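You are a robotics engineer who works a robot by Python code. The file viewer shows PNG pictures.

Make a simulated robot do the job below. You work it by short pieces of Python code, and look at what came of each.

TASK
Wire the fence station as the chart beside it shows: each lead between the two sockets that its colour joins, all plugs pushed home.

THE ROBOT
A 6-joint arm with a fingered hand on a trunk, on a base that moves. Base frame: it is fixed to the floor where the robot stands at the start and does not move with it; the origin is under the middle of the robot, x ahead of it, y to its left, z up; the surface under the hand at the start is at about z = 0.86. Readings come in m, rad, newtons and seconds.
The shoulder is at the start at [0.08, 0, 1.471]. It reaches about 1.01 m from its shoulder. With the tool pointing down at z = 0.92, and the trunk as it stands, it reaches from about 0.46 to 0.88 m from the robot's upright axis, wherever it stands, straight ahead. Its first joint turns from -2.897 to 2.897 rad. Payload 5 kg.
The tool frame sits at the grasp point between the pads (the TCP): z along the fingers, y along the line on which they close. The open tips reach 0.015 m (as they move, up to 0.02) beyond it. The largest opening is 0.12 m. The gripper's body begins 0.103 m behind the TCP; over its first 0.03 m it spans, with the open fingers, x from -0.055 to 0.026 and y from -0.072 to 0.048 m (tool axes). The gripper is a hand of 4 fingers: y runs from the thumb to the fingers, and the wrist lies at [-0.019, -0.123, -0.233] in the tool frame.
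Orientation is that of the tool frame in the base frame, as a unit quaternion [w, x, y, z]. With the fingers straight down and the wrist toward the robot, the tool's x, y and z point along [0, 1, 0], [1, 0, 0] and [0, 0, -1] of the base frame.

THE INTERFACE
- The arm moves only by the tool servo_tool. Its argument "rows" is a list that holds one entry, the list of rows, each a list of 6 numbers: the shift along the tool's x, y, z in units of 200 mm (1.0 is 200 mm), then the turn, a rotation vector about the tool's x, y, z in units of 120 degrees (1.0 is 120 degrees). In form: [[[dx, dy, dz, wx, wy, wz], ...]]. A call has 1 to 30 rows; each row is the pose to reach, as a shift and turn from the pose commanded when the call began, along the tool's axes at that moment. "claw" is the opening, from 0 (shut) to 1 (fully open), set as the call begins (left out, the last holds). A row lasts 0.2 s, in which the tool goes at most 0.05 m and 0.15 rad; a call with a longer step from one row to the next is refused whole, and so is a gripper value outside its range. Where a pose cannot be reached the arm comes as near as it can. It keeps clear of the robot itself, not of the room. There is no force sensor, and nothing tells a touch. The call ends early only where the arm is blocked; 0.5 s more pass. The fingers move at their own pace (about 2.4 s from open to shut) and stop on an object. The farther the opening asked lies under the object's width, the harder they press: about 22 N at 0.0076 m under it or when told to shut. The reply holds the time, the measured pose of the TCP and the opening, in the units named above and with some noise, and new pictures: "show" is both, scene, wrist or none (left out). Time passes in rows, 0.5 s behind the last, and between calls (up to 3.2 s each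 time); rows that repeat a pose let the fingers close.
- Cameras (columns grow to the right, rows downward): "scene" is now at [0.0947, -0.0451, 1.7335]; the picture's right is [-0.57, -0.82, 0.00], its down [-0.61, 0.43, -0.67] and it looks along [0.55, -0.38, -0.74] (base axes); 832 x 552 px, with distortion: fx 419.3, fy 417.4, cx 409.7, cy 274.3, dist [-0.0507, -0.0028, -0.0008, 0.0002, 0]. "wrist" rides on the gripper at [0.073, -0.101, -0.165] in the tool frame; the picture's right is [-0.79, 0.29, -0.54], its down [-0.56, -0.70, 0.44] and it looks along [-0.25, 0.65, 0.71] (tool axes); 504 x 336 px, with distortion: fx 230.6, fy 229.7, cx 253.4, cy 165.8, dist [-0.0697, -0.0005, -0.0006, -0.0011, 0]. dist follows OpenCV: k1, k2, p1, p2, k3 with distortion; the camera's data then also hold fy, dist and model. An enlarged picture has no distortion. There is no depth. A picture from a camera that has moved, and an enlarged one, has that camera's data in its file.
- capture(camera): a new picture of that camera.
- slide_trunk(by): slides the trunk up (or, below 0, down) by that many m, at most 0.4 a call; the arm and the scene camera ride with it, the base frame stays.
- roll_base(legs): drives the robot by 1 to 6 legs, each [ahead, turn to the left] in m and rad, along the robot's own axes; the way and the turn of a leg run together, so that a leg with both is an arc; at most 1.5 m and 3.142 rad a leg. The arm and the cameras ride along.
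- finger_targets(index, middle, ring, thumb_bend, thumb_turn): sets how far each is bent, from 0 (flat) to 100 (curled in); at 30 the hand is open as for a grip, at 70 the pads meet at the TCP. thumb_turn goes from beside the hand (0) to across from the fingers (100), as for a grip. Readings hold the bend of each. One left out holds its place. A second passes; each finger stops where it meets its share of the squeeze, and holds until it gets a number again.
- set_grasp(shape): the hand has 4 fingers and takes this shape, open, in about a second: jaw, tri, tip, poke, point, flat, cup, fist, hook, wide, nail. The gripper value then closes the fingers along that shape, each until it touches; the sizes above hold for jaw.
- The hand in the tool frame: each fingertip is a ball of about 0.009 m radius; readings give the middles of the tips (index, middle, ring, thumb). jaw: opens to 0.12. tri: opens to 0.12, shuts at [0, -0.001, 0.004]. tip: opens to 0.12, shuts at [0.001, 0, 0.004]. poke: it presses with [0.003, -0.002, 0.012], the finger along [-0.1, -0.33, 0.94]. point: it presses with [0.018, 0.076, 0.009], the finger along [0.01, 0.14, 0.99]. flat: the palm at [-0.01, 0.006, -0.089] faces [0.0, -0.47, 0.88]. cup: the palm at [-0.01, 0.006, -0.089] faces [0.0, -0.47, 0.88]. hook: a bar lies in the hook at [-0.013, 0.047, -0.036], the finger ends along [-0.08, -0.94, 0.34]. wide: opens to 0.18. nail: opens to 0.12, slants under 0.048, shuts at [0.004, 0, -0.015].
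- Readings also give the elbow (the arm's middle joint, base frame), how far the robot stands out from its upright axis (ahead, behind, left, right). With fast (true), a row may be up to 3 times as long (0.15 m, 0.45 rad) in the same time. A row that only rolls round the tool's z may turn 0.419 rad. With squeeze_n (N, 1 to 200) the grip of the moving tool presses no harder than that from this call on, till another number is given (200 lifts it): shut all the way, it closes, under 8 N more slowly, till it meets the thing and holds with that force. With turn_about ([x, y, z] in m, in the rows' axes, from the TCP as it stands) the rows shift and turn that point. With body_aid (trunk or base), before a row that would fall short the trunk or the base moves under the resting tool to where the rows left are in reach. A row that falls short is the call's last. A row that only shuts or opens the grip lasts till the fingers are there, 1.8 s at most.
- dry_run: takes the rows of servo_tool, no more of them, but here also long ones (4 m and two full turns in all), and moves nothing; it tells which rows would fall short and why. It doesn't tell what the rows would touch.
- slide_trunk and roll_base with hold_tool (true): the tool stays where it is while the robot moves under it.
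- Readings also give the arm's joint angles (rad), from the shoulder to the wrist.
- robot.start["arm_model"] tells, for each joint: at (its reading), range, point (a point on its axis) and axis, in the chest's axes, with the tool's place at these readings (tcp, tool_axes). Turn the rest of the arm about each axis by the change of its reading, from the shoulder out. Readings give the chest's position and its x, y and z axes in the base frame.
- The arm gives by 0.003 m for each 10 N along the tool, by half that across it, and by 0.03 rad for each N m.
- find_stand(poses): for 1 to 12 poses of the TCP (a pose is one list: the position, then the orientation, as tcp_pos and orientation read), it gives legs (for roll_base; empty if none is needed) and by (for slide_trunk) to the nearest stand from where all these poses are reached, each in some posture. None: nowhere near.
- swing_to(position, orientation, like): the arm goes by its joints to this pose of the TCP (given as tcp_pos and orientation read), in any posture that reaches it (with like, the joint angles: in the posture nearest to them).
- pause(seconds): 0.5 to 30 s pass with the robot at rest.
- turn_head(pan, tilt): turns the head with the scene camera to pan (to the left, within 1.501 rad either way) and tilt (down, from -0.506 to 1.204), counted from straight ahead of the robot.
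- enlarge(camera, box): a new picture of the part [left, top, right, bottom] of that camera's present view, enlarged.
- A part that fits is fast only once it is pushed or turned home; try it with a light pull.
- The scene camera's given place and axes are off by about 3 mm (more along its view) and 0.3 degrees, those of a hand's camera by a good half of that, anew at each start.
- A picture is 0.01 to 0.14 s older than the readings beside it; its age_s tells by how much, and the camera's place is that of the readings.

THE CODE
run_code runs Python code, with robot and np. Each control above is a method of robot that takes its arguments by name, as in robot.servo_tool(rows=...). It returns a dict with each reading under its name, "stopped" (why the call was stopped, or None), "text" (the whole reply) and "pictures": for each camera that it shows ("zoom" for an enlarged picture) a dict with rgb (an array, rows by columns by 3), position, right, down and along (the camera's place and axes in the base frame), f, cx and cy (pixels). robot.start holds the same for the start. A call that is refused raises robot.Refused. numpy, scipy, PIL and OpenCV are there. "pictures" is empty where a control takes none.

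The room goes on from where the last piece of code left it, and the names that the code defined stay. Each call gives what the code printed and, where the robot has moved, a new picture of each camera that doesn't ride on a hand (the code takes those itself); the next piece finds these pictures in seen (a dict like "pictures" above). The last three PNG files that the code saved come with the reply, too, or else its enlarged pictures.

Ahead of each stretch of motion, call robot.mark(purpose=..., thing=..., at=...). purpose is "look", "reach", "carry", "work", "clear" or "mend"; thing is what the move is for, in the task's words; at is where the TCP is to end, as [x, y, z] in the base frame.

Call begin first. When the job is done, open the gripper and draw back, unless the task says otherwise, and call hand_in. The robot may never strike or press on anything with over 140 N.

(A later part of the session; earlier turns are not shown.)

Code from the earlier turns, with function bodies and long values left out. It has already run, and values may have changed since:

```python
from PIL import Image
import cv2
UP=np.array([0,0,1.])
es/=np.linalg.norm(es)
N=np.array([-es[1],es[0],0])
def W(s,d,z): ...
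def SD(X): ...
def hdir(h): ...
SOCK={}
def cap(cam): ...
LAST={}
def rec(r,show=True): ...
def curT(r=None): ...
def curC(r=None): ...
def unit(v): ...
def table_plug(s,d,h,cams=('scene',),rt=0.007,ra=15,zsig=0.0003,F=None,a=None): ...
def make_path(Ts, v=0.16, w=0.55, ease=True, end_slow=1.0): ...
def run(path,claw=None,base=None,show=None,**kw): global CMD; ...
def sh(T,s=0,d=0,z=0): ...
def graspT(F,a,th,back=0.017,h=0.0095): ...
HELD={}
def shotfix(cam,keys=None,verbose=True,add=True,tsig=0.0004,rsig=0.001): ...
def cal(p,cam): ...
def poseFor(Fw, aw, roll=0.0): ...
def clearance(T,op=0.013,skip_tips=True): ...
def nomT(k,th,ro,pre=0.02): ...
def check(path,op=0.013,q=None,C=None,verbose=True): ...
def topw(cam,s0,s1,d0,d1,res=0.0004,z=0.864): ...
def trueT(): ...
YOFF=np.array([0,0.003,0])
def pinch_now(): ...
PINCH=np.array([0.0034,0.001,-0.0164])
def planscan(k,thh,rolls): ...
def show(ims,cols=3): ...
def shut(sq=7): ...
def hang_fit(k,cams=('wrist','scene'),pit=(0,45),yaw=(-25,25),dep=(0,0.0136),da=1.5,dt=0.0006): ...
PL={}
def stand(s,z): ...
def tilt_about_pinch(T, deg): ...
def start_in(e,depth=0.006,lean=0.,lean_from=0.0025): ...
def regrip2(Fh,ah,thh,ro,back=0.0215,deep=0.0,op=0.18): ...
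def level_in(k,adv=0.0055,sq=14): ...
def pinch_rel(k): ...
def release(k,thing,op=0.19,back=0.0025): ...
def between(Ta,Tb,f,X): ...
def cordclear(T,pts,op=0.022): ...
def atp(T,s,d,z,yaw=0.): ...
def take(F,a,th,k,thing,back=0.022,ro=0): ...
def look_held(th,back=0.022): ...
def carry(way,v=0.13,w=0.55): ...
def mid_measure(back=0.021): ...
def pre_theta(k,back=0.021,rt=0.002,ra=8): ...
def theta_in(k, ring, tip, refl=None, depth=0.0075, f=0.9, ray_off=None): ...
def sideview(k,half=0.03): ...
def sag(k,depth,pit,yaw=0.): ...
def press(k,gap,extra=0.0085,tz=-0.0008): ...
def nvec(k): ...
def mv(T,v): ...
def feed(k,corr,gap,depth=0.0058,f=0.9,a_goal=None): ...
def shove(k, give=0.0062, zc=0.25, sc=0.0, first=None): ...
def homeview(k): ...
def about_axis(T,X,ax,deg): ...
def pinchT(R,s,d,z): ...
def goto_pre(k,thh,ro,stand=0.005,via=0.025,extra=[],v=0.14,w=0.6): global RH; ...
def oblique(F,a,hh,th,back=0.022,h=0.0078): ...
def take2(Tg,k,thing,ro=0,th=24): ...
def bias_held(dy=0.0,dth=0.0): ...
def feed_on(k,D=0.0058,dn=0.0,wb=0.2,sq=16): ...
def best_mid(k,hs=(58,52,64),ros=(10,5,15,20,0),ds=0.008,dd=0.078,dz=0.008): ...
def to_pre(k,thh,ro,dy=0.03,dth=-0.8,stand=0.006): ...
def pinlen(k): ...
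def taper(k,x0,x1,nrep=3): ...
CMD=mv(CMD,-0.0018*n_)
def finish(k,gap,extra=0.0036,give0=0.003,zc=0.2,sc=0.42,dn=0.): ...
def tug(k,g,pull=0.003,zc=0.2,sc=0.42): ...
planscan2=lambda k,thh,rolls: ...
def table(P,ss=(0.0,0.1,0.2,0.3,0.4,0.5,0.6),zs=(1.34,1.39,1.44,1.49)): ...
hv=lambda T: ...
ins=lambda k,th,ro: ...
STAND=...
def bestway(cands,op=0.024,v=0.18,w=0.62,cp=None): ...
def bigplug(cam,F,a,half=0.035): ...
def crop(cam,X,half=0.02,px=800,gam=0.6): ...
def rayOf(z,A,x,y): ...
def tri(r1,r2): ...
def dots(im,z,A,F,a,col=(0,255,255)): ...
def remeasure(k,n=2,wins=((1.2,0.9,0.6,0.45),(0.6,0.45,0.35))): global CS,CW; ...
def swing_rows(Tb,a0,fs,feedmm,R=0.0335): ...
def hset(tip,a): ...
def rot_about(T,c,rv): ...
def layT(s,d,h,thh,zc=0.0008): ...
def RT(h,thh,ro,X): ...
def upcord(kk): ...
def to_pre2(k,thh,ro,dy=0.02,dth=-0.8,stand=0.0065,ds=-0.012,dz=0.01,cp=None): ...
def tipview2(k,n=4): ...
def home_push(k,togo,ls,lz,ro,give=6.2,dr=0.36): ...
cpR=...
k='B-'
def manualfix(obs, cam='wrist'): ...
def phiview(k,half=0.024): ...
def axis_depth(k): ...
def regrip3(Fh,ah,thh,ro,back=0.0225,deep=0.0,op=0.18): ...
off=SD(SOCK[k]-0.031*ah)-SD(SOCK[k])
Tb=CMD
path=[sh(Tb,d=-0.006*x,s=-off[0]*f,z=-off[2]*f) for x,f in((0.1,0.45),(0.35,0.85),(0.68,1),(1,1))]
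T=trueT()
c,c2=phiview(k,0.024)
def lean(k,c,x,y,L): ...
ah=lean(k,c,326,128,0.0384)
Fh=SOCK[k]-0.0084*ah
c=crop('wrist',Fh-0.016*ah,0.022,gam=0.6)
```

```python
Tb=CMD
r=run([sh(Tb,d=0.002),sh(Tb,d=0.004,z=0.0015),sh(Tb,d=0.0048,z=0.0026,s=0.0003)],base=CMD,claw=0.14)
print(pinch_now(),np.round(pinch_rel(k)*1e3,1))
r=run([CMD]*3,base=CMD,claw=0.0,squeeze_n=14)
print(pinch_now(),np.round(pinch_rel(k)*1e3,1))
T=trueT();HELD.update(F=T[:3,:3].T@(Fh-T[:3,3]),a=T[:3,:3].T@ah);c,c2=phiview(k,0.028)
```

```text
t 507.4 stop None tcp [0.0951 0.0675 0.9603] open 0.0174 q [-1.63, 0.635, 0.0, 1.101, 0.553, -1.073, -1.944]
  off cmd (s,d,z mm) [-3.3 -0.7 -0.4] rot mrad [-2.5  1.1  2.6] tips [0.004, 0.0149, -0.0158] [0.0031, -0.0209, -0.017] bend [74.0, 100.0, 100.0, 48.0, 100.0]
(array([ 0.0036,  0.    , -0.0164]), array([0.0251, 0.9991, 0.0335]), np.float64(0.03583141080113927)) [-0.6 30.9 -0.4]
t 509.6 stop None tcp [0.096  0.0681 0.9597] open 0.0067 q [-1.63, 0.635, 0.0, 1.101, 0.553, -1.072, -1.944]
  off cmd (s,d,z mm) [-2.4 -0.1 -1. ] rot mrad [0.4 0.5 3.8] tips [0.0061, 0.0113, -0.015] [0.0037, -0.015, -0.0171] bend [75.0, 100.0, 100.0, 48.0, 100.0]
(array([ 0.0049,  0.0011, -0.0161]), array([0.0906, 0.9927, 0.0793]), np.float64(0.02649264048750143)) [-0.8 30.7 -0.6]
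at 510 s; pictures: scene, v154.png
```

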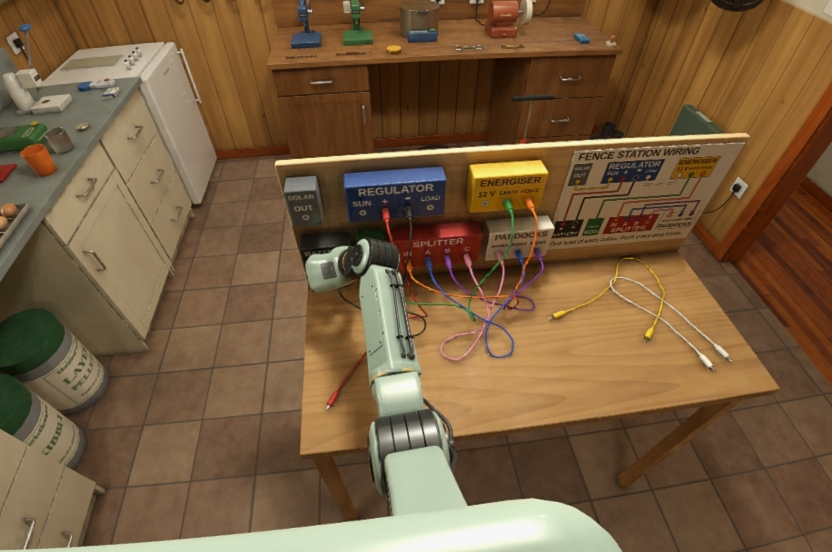

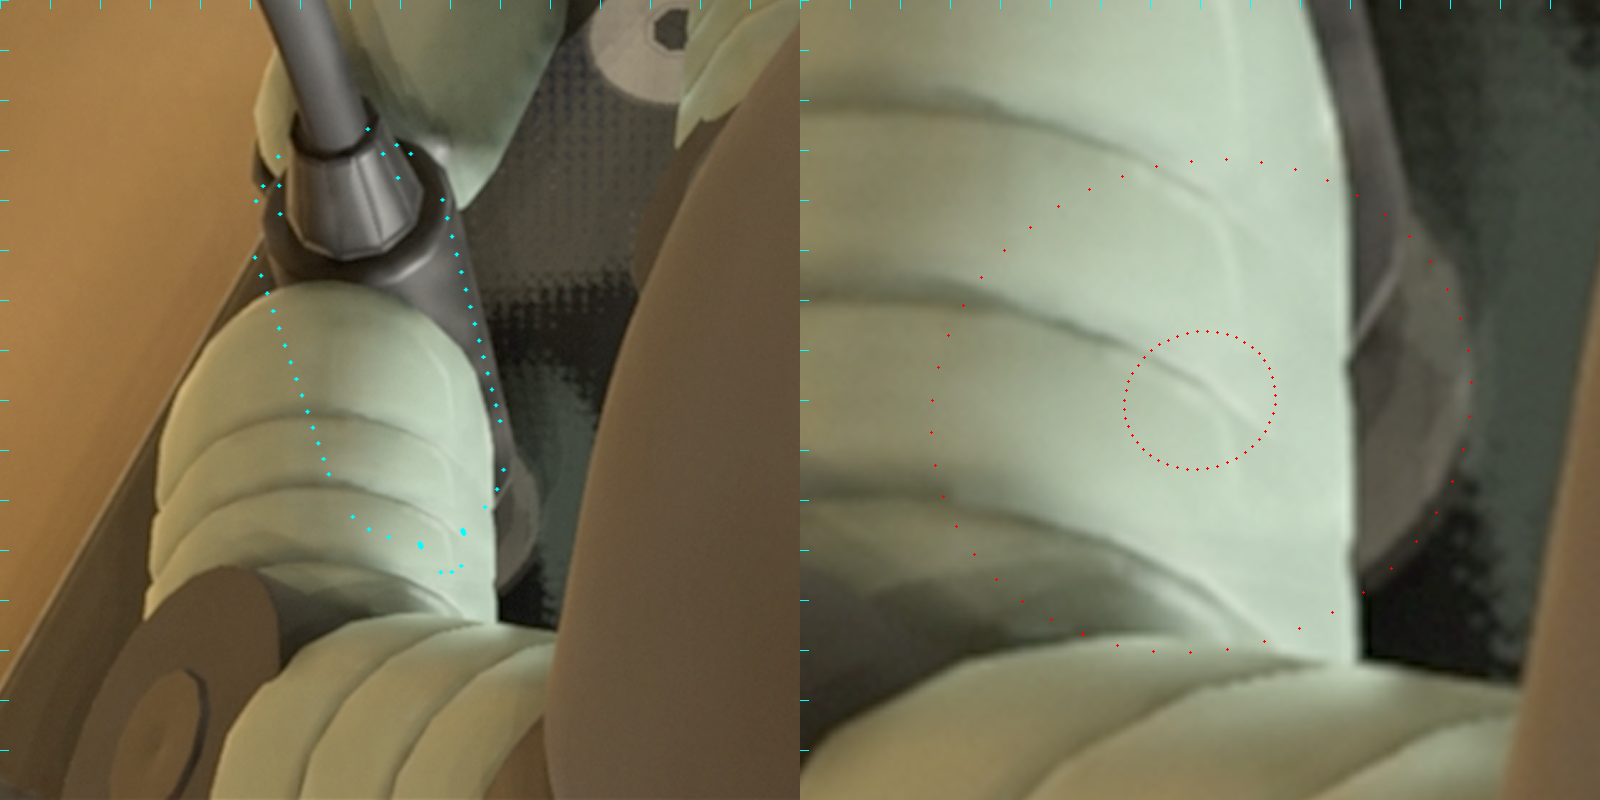

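```python
Tb=CMD;D=17.5
r=run([Tb]+[sh(Tb,d=-D*i/7*1e-3,s=-min(0.25*D*i/7,1.0+0.5*(i==7))*1e-3) for i in range(1,8)],base=CMD,claw=0.0,squeeze_n=200)
print(pinch_now(),np.round(pinch_rel(k)*1e3,1),clearance(trueT(),0.008))
T=trueT();HELD.update(F=T[:3,:3].T@(SOCK[k]-T[:3,3]),a=T[:3,:3].T@N);c,c2=phiview(k,0.028)
```

```text
t 511.4 stop None tcp [0.0963 0.0595 0.9595] open 0.0075 q [-1.628, 0.674, 0.0, 1.026, 0.564, -1.047, -1.965]
  off cmd (s,d,z mm) [-0.6  8.7 -1.2] rot mrad [0.9 1.4 5.5] tips [0.0069, 0.0098, -0.0155] [0.0051, -0.0148, -0.0185] bend [75.0, 100.0, 100.0, 48.0, 100.0]
(array([ 0.006 ,  0.0005, -0.017 ]), array([0.0724, 0.99  , 0.1207]), np.float64(0.024847535089018387)) [-0.  20.7 -1.1] {'table': (0.0974, 2), 'board': (0.0486, 7), 'box': (0.0026, 7), 'plug': (0.0257, 11)}
at 511 s; pictures: scene, v155.png
```

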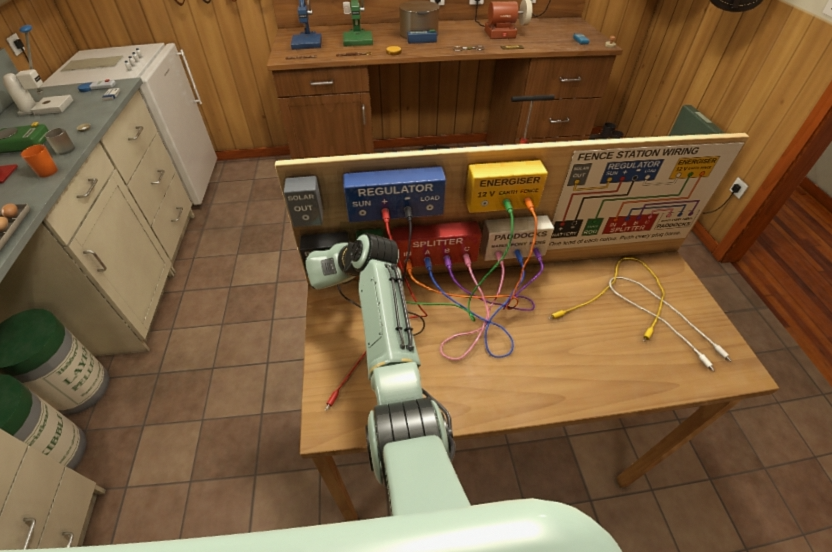

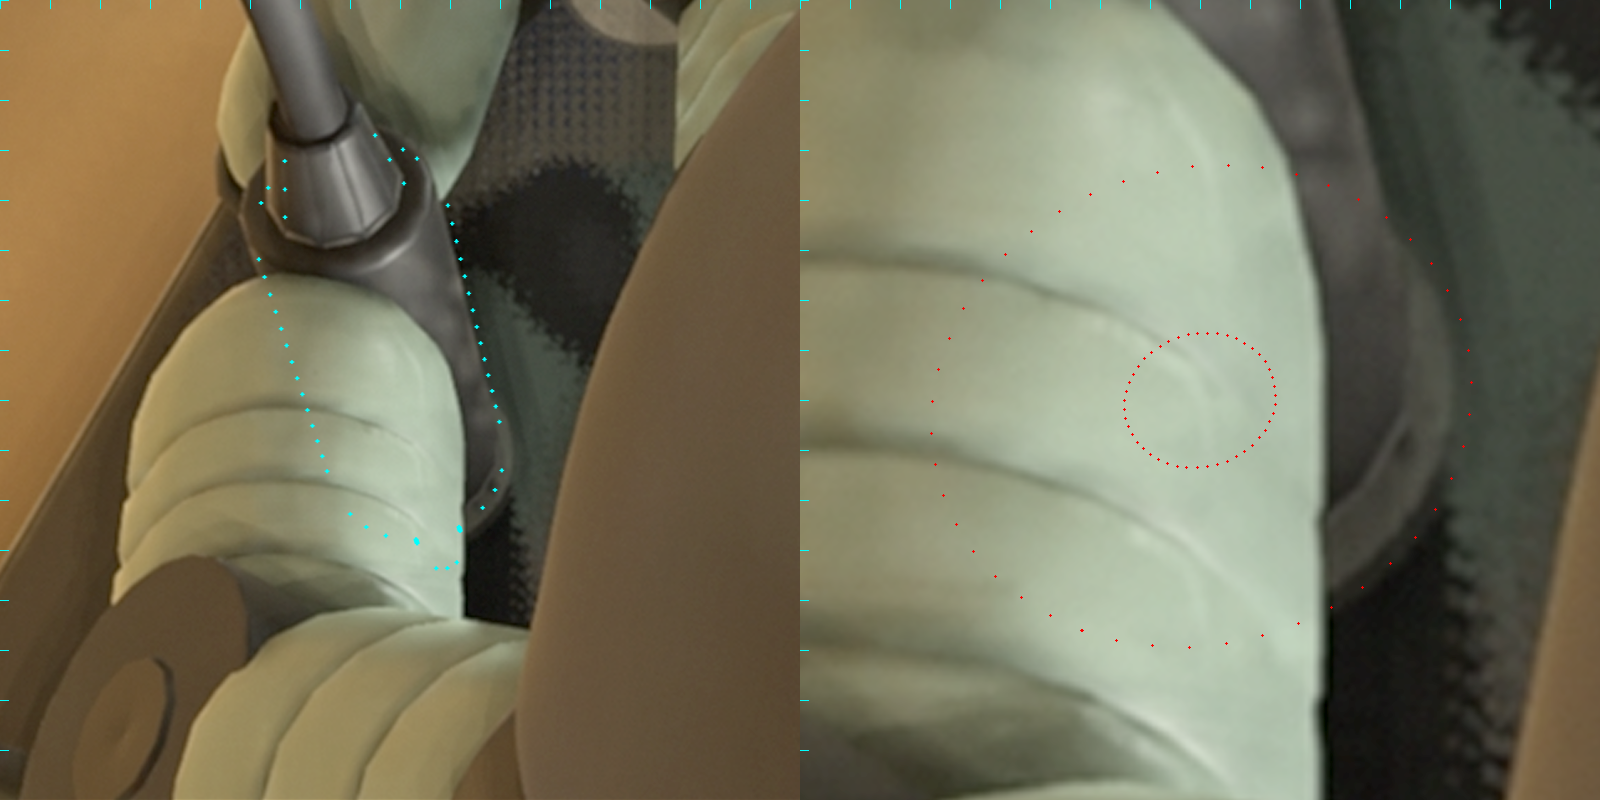

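```python
i0=crop('wrist',SOCK[k]+0.003*es+0.003*UP,0.009,px=600,gam=0.55)[0]
Tb=CMD;r=run([sh(Tb,d=-0.0015,s=-0.0003)],base=CMD)
i1=crop('wrist',SOCK[k]+0.003*es+0.003*UP,0.009,px=600,gam=0.55)[0]
Tb=CMD;r=run([sh(Tb,d=x*1e-3,s=s*1e-3) for x,s in((4.5,0.8),(9,1.6),(13,1.8))],base=CMD)
i2=crop('wrist',SOCK[k]+0.003*es+0.003*UP,0.009,px=600,gam=0.55)[0]
print(np.round(pinch_rel(k)*1e3,1));show([i0,i1,i2],3)
```

```text
t 511.9 stop None tcp [0.096  0.0576 0.9597] open 0.008 q [-1.628, 0.679, 0.0, 1.018, 0.565, -1.044, -1.969]
  off cmd (s,d,z mm) [-0.6  8.3 -1. ] rot mrad [-1.7  1.3  4.4] tips [0.0072, 0.0096, -0.0165] [0.0051, -0.0148, -0.0185] bend [75.0, 100.0, 100.0, 48.0, 100.0]
t 512.8 stop None tcp [0.0968 0.0605 0.9609] open 0.0057 q [-1.627, 0.654, 0.0, 1.066, 0.559, -1.058, -1.957]
  off cmd (s,d,z mm) [-1.6 -1.8  0.2] rot mrad [ 2.1 -1.5  3.3] tips [0.0081, 0.0098, -0.0146] [0.0028, -0.0151, -0.0166] bend [75.0, 100.0, 100.0, 48.0, 100.0]
[ 0.8 23.  -0.1]
at 513 s; pictures: scene, v156.png
```

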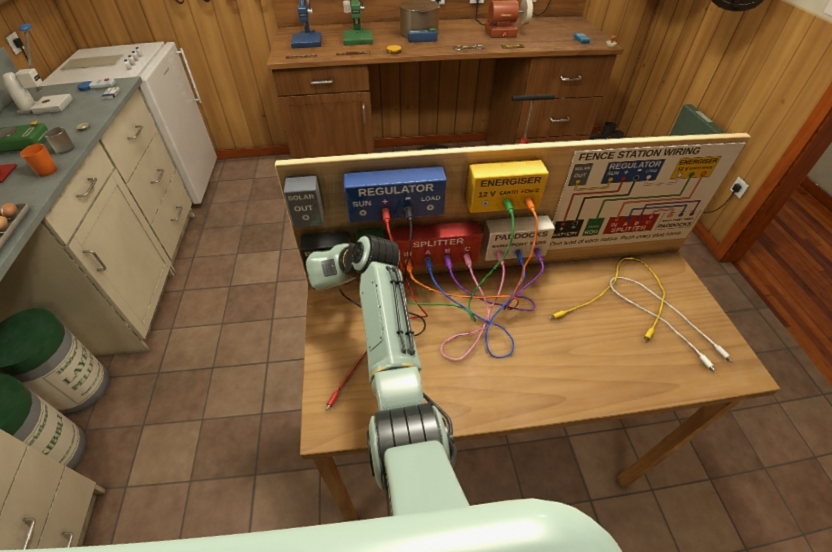

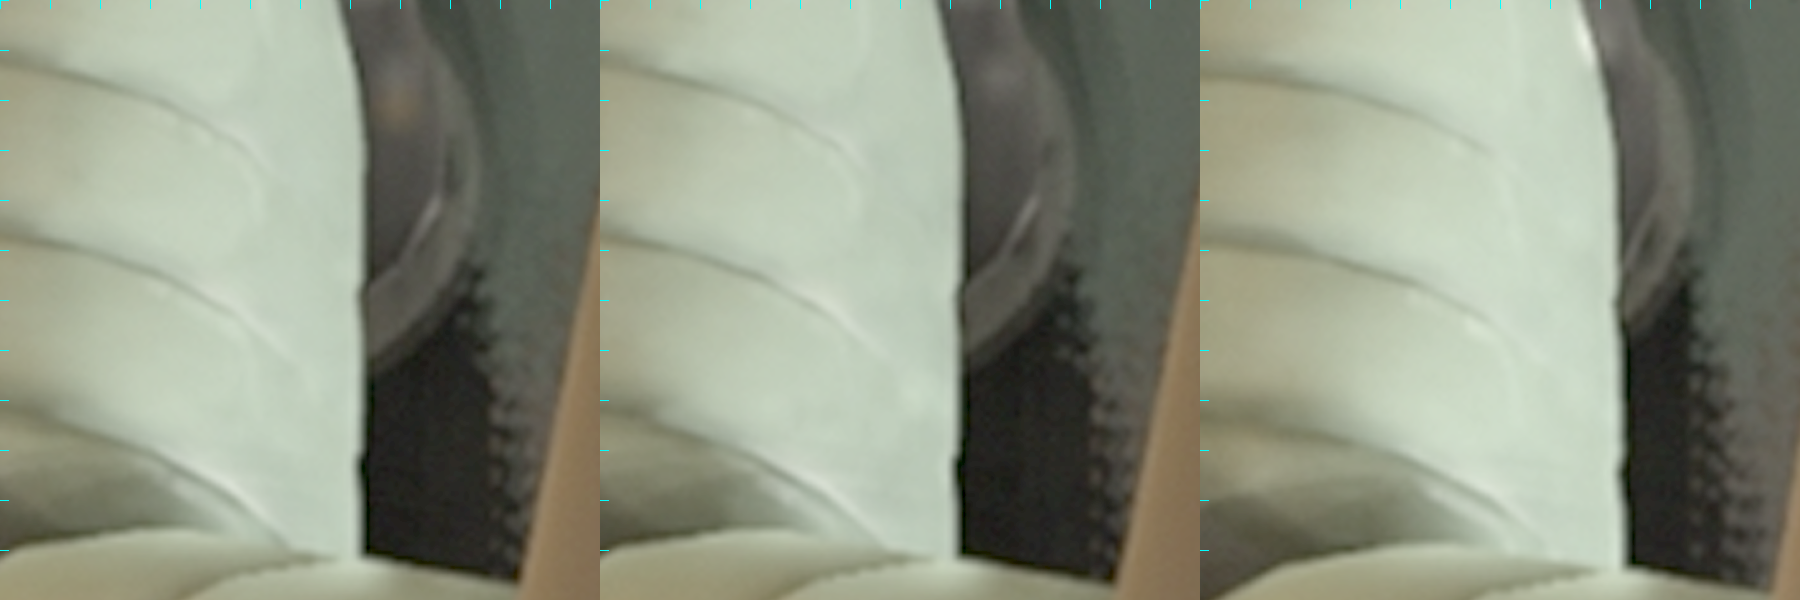

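```python
T0_,T1_=release('B-','black lead plug in BATTERY -',op=0.19,back=0.0012)
T=trueT();HELD.update(F=T[:3,:3].T@(SOCK[k]-T[:3,3]),a=T[:3,:3].T@N)
shotfix('scene',add=False,verbose=False);F,a,ims=table_plug(0,0,0,F=PL['R1'][0],a=PL['R1'][1])
c=crop('wrist',SOCK[k]-0.012*N,0.024,gam=0.55);c2=crop('wrist',SOCK['ROD']-0.012*N,0.024,gam=0.55)
show([dots(*c,SOCK[k],N),crop('wrist',SOCK[k],0.011,gam=0.55)[0]],2)
```

```text
t 513.9 stop None tcp [0.0943 0.0606 0.9601] open 0.0232 q [-1.628, 0.656, 0.0, 1.063, 0.56, -1.059, -1.957]
  off cmd (s,d,z mm) [-4.1 -0.4 -0.6] rot mrad [-1.6 -1.2  4.8] tips [0.0073, 0.02, -0.0156] [0.0036, -0.0234, -0.0154] bend [72.0, 98.0, 100.0, 48.0, 100.0]
plug mid [0.068  0.3358 0.8663] head 149.5 pitch 0.2 score 24.8 ['27:-0.01 12:0.08 6:-0.04 6:-0.06 1:-0.22 2:-0.05']
at 514 s; pictures: scene, v157.png
```

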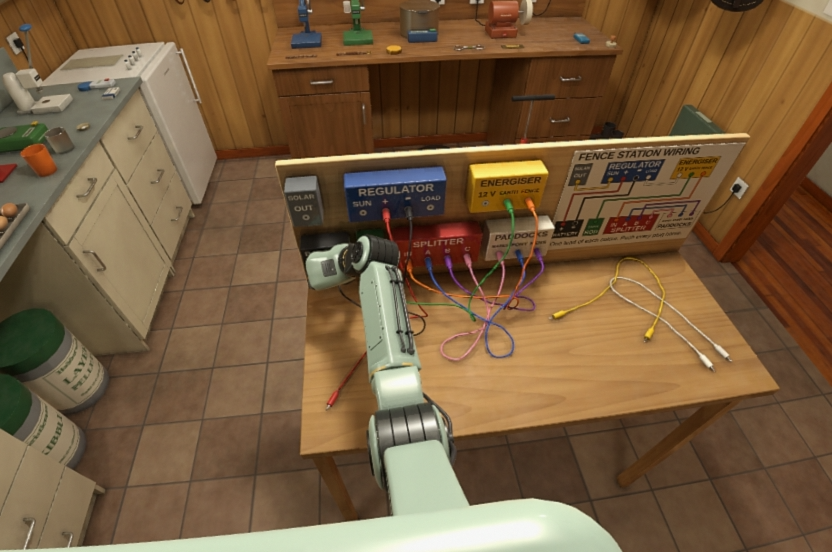

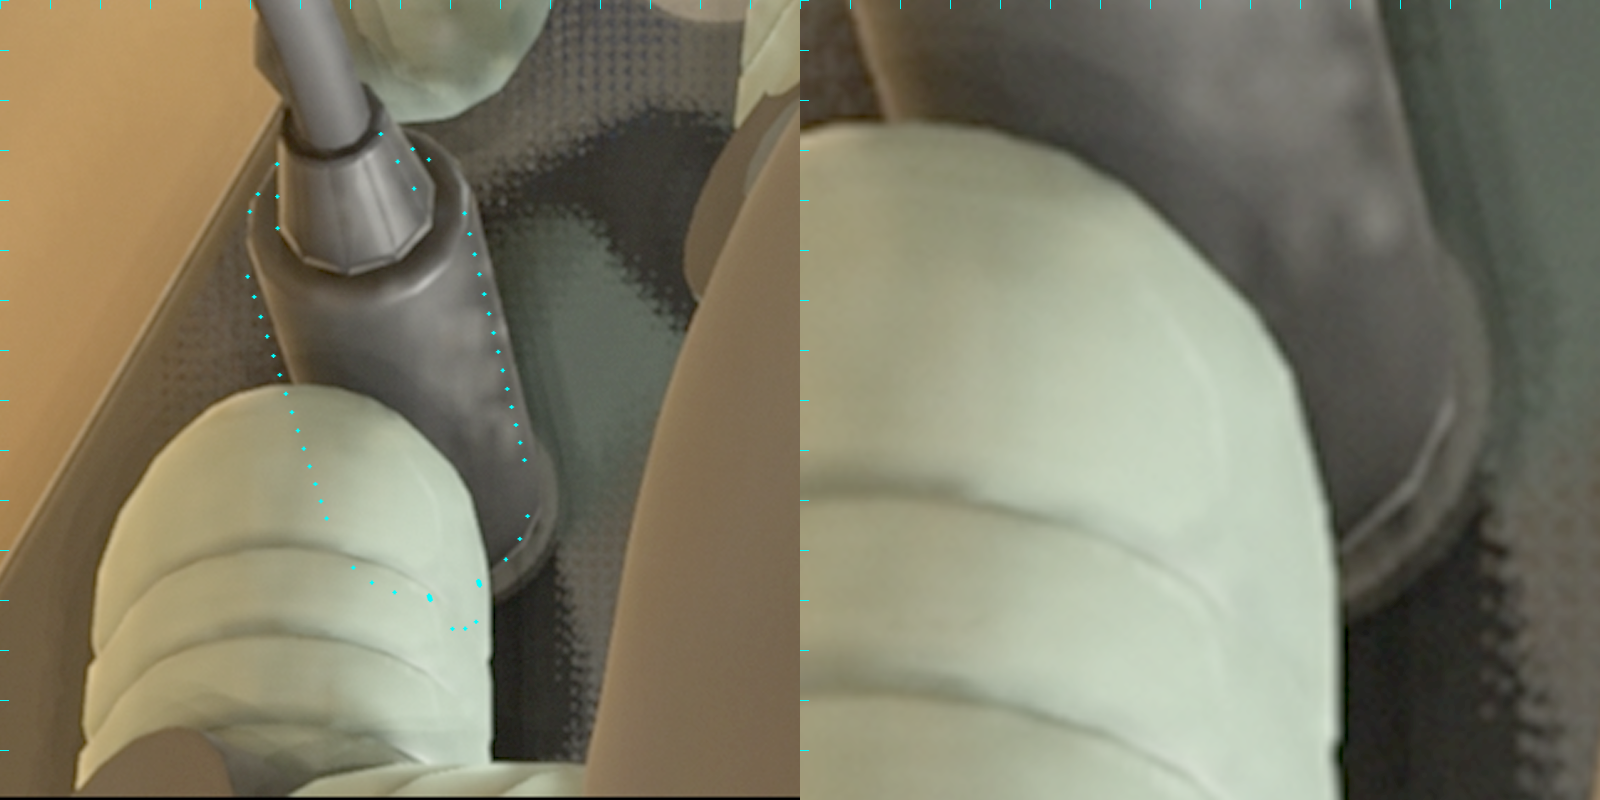

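```python
PL['R1']=(F,a)
for n,(s,d,h) in dict(W1=(.924,.357,-164),W2=(.982,.34,-167),Y1=(.625,.178,105),Y2=(.826,.263,135)).items():
    F,a,ims=table_plug(s,d,h);PL[n]=(F,a)
table({'R1 th140':hv(oblique(*PL['R1'],140,24)),'B+ th-17':ins('B+',24,-17)},ss=(0.1,0.15,0.22),zs=(1.24,1.28,1.32,1.36,1.40,1.444))
ss=(0.2,0.4,0.5,0.6,0.7,0.8,0.9,1.0,1.1,1.2,1.3,1.4);print(ss)
table({'W1 th178':hv(oblique(*PL['W1'],178,24)),'W2 th176':hv(oblique(*PL['W2'],176,24)),'Y1':hv(graspT(*PL['Y1'],24)),'Y2 th120':hv(oblique(*PL['Y2'],120,24)),'12V th-19':ins('12V',24,-19),'LOAD th18':ins('LOAD',24,18),'SUN th-19':ins('SUN',24,-19),'OUT th0':ins('OUT',24,0)},ss=ss,zs=(1.40,1.47))
Image.fromarray(topw('scene',0.5,1.1,0.0,0.45,res=0.0005)).save('t.png')
```

```text
plug mid [0.9198 0.3551 0.8665] head -168.9 pitch 0.1 score 16.9 ['23:0.13 10:-0.02 2:0.13 6:0.03 4:-0.03 1:-0.27']
plug mid [0.9736 0.3372 0.8665] head -164.8 pitch -0.1 score 14.0 ['24:0.11 6:-0.22 3:0.17 5:0.03 4:0.03 2:-0.01']
plug mid [0.6222 0.1807 0.8665] head 107.4 pitch 0.5 score 21.2 ['21:0.18 8:-0.13 3:-0.01 5:0.07 4:-0.03 3:-0.19']
plug mid [0.8214 0.265  0.8664] head 131.9 pitch 0.1 score 22.4 ['23:0.02 10:0.00 5:0.11 6:0.01 3:0.04 0:0.00']
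R1 th140         .   .   4 |   .   3  11 |   5  10  18 |  12  17  25 |  20  25  33 |  29  34  42
B+ th-17        25  23  22 |  30  27  16 |  34  32   . |  40  28   . |  32   .   . |   .   .   .
(0.2, 0.4, 0.5, 0.6, 0.7, 0.8, 0.9, 1.0, 1.1, 1.2, 1.3, 1.4)
W1 th178         .   .   .   .   .   .   .   .   7  21  38   . |   .   .   .   .   .   .   7  13  24  28   .   .
W2 th176         .   .   .   .   .   .   .   .   5  18  33   . |   .   .   .   .   .   .   .  15  22  26   .   .
Y1               .   .  53  64  70  79  80  62  19   .   .   . |   .   .   .  47  61  62  52  24   .   .   .   .
Y2 th120         .   .   .  35  36  41  50  60  71  84  64   . |   .   .   .   .  45  56  65  76  81  64  28   .
12V th-19       53  32  25  22   .   .   .   .   .   .   .   . |  63  41  33   .   .   .   .   .   .   .   .   .
LOAD th18       16  10  13  22   .   .   .   .   .   .   .   . |  29  22  24  28   .   .   .   .   .   .   .   .
SUN th-19       27   .   .   .   .   .   .   .   .   .   .   . |  35   .   .   .   .   .   .   .   .   .   .   .
OUT th0         16   .   .   .   .   .   .   .   .   .   .   . |  26   .   .   .   .   .   .   .   .   .   .   .
at 514 s; pictures: t.png
```

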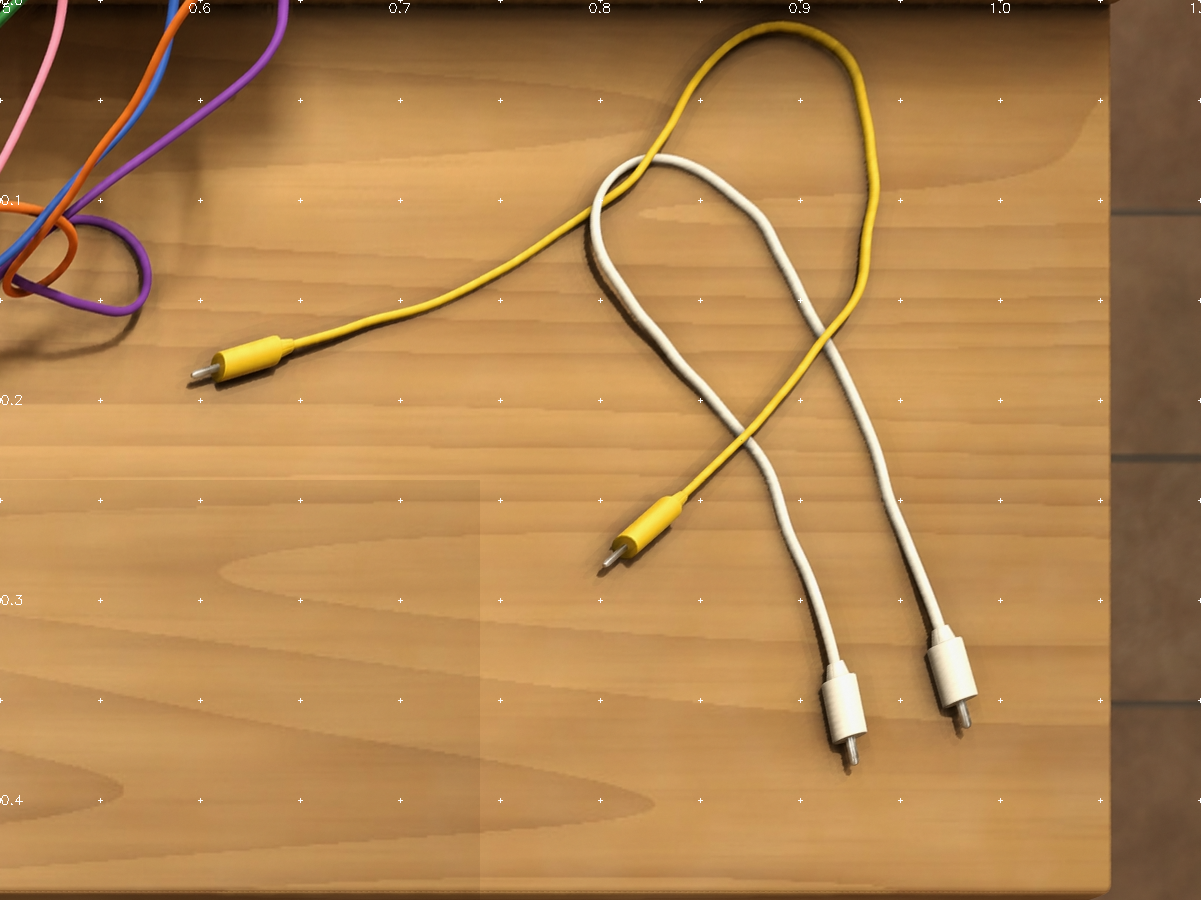

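```python
P=cal(cap('scene'),'scene')
def floorpt(u,v,z=0.):
    p=cv2.undistortPoints(np.array([[[u,v]]],float),np.array([[P['f'],0,P['cx']],[0,P.get('fy',P['f']),P['cy']],[0,0,1]]),np.array(P['dist'],float))[0,0]
    r=np.array(P['along'])+p[0]*np.array(P['right'])+p[1]*np.array(P['down']);c=np.array(P['position']);return np.round(SD(c+r*(z-c[2])/r[2]),2)
for n,uv in dict(cab=(97,490),cab2=(40,551),can=(100,410),can2=(80,460),cupb=(148,347),door=(712,255),sill=(831,385),leg=(618,485)).items(): print(n,floorpt(*uv))
print({k_:v for k_,v in LAST.items() if k_ not in('text',)})
table({'R1 th140':hv(oblique(*PL['R1'],140,24)),'B+ th-17':ins('B+',24,-17)+[nomT('B+',24,-17,0.03)]},ss=(0.0,0.03,0.06,0.1,0.13),zs=(1.38,1.41,1.444))
```

```text
cab [-0.97  0.19  0.  ]
cab2 [-1.12  0.4   0.  ]
can [-1.07 -0.15  0.  ]
can2 [-1.08  0.07  0.  ]
cupb [-0.94 -0.46  0.  ]
door [ 2.15 -0.71  0.  ]
sill [ 2.23  0.16 -0.  ]
leg [1.03 0.4  0.  ]
{'stopped': None, 'time': 513.9, 'tcp_pos': [0.8397, -0.128, 0.9601], 'orientation': [0.371, 0.069, 0.918, -0.12], 'opening': 0.0232, 'shape': 'nail', 'bend': [72.0, 98.0, 100.0, 48.0, 100.0], 'fingertips': [[0.0073, 0.02, -0.0156], [-0.0111, -0.0042, -0.0651], [-0.0331, -0.0066, -0.0737], [0.0036, -0.0234, -0.0154]], 'joint angles': [-1.628, 0.656, 0.0, 1.063, 0.56, -1.059, -1.957], 'elbow': [0.3369, -0.13, 1.1496], 'trunk travel left (down, up)': [-0.724, 0.116], 'robot x, y, heading': [0.0743, -0.0084, -1.793], 'stands out': [0.296, 0.296, 0.786, 0.338], 'chest position': [0.0751, -0.0058, 1.4448], 'chest axes': [[-0.2181, -0.9759, 0.0001], [0.9759, -0.2181, -0.0001], [0.0002, 0.0001, 1.0]], 'head pan, tilt': [1.452, 0.838], "joints allow a turn about the tool's z of": [1.047, -1.222]}
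R1 th140         8  10  12  16  19 |  14  16  18  22  25 |  21  23  25  29  32
B+ th-17        51  48  46  35  21 |  48  42  34  18   . |  32  24  10   .   .
at 514 s; pictures: none, as the robot has not moved
```

```python
F,a=PL['R1'];Th=sh(oblique(F,a,144,24,0.023),z=0.033)
cp=cpR+[W(.096,.10,.968),W(.10,.13,.955),W(.115,.17,.925),W(.15,.22,.885),W(.2,.26,.87)]
T0_=trueT()
c=[[T0_,T1_,between(T1_,Th,f1,W(s1,d1,z1)),between(T1_,Th,0.85,W(.07,.31,.93)),Th] for f1,s1,d1,z1 in((0.15,.09,.17,1.0),(0.3,.085,.19,.99))]
o=bestway(c,cp=cp);way=c[int(np.argmax([min(x[0],0.2)+x[2] for x in o]))]
path=make_path(way,v=0.18,w=0.62);ok,q=check(path,0.024)
if ok:
    robot.mark(purpose='reach',thing='red lead, second plug',at=Th[:3,3].tolist());run(path,base=T0_,claw=0.195)
    F2,a2,ims=table_plug(0,0,0,cams=('wrist',),rt=0.004,ra=8,F=F,a=a);shotfix('scene',add=False,verbose=False)
    c=crop('scene',SOCK['B-']-0.012*N,0.024,px=480,gam=0.5);show(ims+[dots(*c,SOCK['B-'],N),c[0]],3)
```

```text
[(np.float64(0.352), 16, np.float64(0.034)), (np.float64(0.351), 16, np.float64(0.029))]
rows 16 ik err 0.0001 margin 0.35 elbow 1.08 step 0.16 forearm 0.154 q [-1.54  0.36  1.36  0.75 -1.61 -0.76] {'table': (0.0358, 2, 15), 'board': (0.0545, 7, 0), 'box': (0.0085, 7, 0), 'plug': (0.0065, 0, 0)}
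t 517.6 stop None tcp [0.0663 0.3341 0.8839] open 0.0244 q [-1.55, 0.349, 0.0, 1.374, 0.747, -1.604, -0.744]
  off cmd (s,d,z mm) [-4.4  1.7 -0.5] rot mrad [-2.1  1.4  6.8] tips [0.0039, 0.0209, -0.0156] [0.0027, -0.0228, -0.018] bend [72.0, 93.0, 95.0, 48.0, 100.0]
plug mid [0.0689 0.3363 0.8664] head 149.5 pitch 0.2 score 16.1 ['13:0.03 16:0.00 3:-0.11 6:-0.02 0:0.00 2:-0.14']
at 518 s; pictures: scene, v158.png
```

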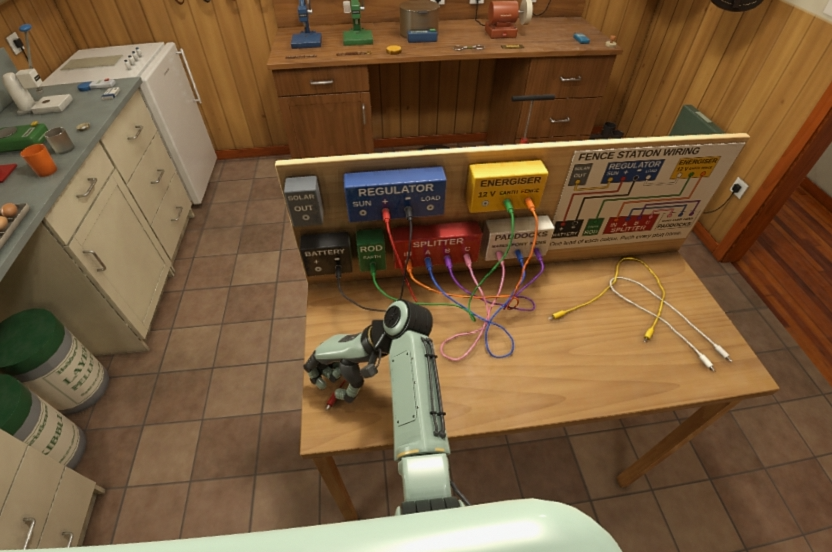

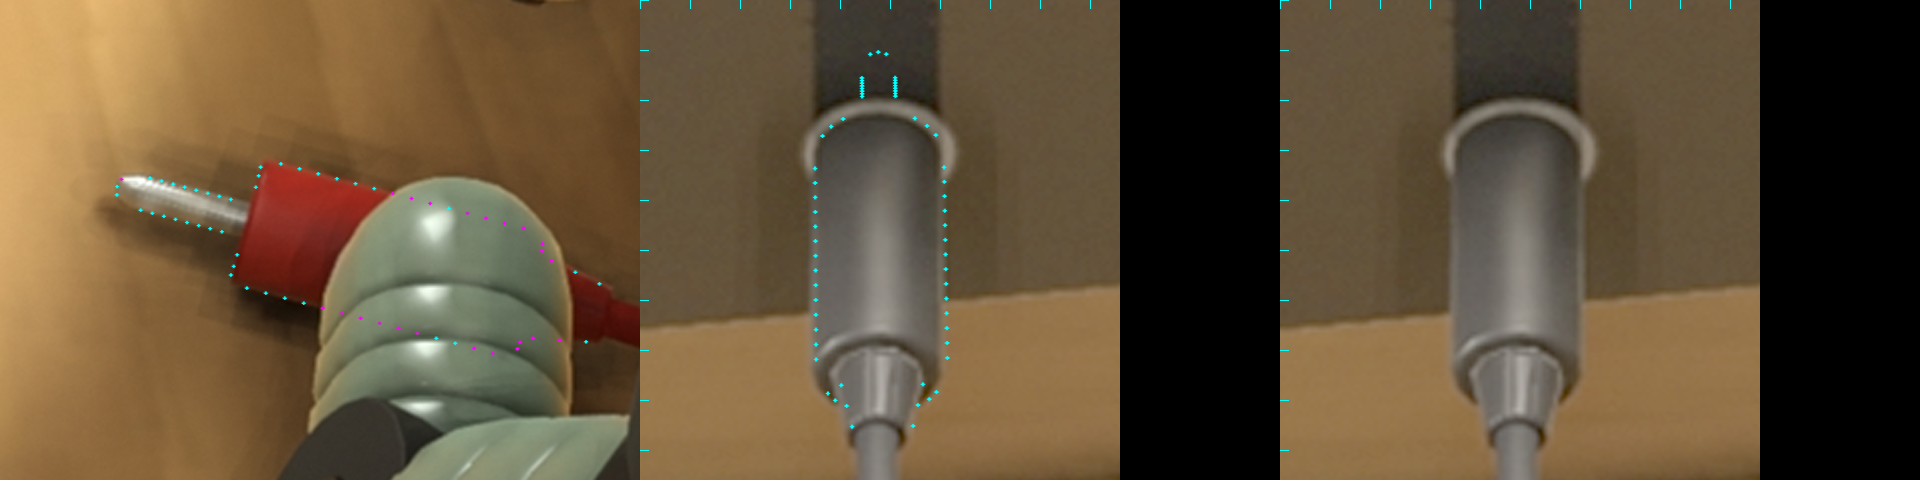

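```python
k='B+'
ok=take2(oblique(F2,a2,146,24,back=0.0235),k,'red lead, second plug',ro=-17)
print(ok)
if ok: F,a=look_held(24,0.023)
```

```text
rows 4 ik err 0.0001 margin 0.41 elbow 1.24 step 0.05 forearm 0.126 q [-1.54  0.37  1.24  0.75 -1.56 -0.85] {'table': (0.0028, 2, 3), 'board': (0.2331, 9, 3), 'box': (0.1889, 9, 0), 'plug': (0.1513, 9, 0)}
t 518.7 stop None tcp [0.0689 0.3317 0.8544] open 0.0244 q [-1.546, 0.374, 0.0, 1.25, 0.752, -1.562, -0.852]
  off cmd (s,d,z mm) [-3.2 -0.8  3. ] rot mrad [-0.3 -3.8 -5.4] tips [0.0039, 0.0209, -0.0156] [0.0043, -0.0218, -0.0165] bend [72.0, 93.0, 95.0, 48.0, 100.0]
 pinch height 9.4
t 519.8 stop None tcp [0.0695 0.332  0.8548] open 0.0082 q [-1.546, 0.374, 0.0, 1.253, 0.75, -1.562, -0.85]
  tips [0.0052, 0.0115, -0.0142] [0.003, -0.0177, -0.0174] bend [74.0, 93.0, 95.0, 48.0, 100.0]
 tips apart 29.5
t 520.9 stop None tcp [0.0703 0.333  0.8764] open 0.0068 q [-1.546, 0.37, 0.0, 1.323, 0.752, -1.611, -0.803]
  off cmd (s,d,z mm) [-1.8  0.5  1. ] rot mrad [ 0.5 -2.  -5.3] tips [0.0053, 0.0105, -0.0153] [0.0031, -0.0161, -0.017] bend [75.0, 99.0, 100.0, 48.0, 100.0]
True
 held tip [36.  -3.   2.3] a [ 0.925 -0.129  0.358] theta 21.2 front 22.8 off axis [-1.9  1.5  5.5] a.y -0.030 tips 26.7 ['20:-0.06 15:-0.10 5:0.07 6:0.01 2:0.08 3:0.07']
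at 521 s; pictures: scene, v159.png
```

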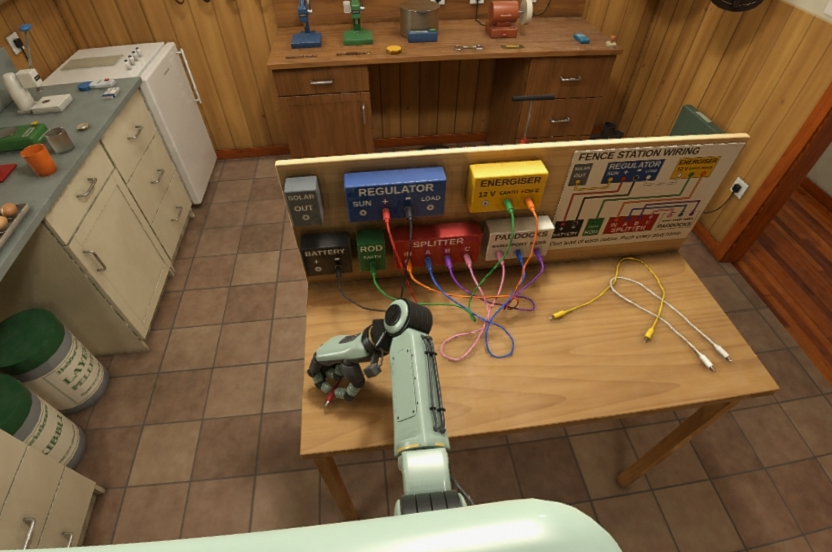

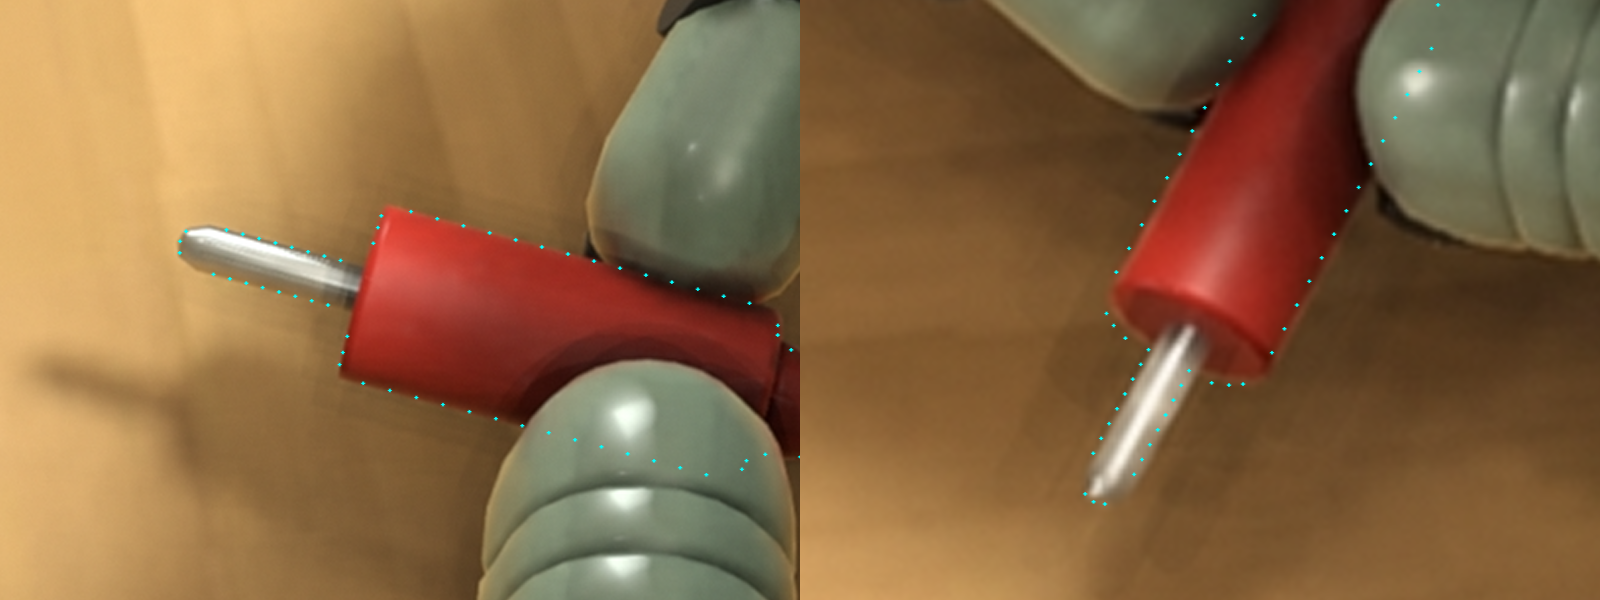

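```python
robot.mark(purpose='carry',thing='red lead, second plug, to BATTERY +',at=nomT(k,24,-17)[:3,3].tolist())
r=robot.roll_base(legs=[[-0.21,0]],hold_tool=True);rec(r);STAND+=1;CMD=curT()
SH0=SD(curC()[:3,:3]@[0.08,0,0]+curC()[:3,3]);print(SH0,r['robot x, y, heading'])
shotfix('scene',add=False,tsig=0.003,rsig=0.003)
planscan(k,24,(-14,-17,-20))
SCAM=cap('scene')['position'];Tm=best_mid(k,hs=(46,52,58,64),ds=-0.012,dd=0.082,dz=0.012)
cp=cpR+[W(.096,.10,.968),W(.10,.13,.955),W(.115,.17,.925),W(.15,.22,.885),W(.2,.26,.87)]
E1=poseFor(W(.045,.30,.915),hdir(125),0);E2=poseFor(W(.032,.2,.965),hdir(85),3)
path=make_path([trueT(),E1,E2,Tm]);print([float(round(cordclear(T,cp,0.008),3)) for T in path]);check(path,0.008)
```

```text
t 525.8 stop None tcp [0.0705 0.3328 0.8763] open 0.0068 q [-1.169, 0.501, 0.0, 1.112, 0.737, -1.812, -1.136]
[0.0119 0.8322 1.4446] [0.1231, 0.1999, -1.791]
 fix scene ['OUT', 'SUN', 'LOAD', 'B+', '12V'] [-0.49  0.1   0.24 -0.18 -0.78  0.56] rms 0.03
24 -14 cam [-0.104  0.063  1.119] {'board': (0.062, 11), 'box': (0.019, 1), 'plug': (0.0087, 2)} ik 0.11 0.30
24 -17 cam [-0.112  0.063  1.111] {'board': (0.062, 11), 'box': (0.019, 1), 'plug': (0.0106, 2)} ik -1.00 0.21
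24 -20 cam [-0.119  0.063  1.103] {'board': (0.062, 11), 'box': (0.019, 1), 'plug': (0.0125, 2)} ik -1.00 0.07
 mid [58.    20.     0.003 31.577  0.489]
[0.07, 0.067, 0.062, 0.058, 0.055, 0.054, 0.052, 0.046, 0.043, 0.042, 0.043, 0.043, 0.036, 0.031, 0.027, 0.024, 0.02, 0.018, 0.017]
rows 19 ik err 0.0001 margin 0.21 elbow 1.13 step 0.13 forearm 0.153 q [-1.43  0.62  1.31  0.05 -1.52  0.72] {'table': (0.0294, 2, 0), 'board': (0.0877, 3, 18), 'box': (0.0417, 3, 18), 'plug': (0.0165, 3, 18)}
at 526 s; pictures: scene, 4602_zoom.png, 4603_zoom.png, 4604_zoom.png
```

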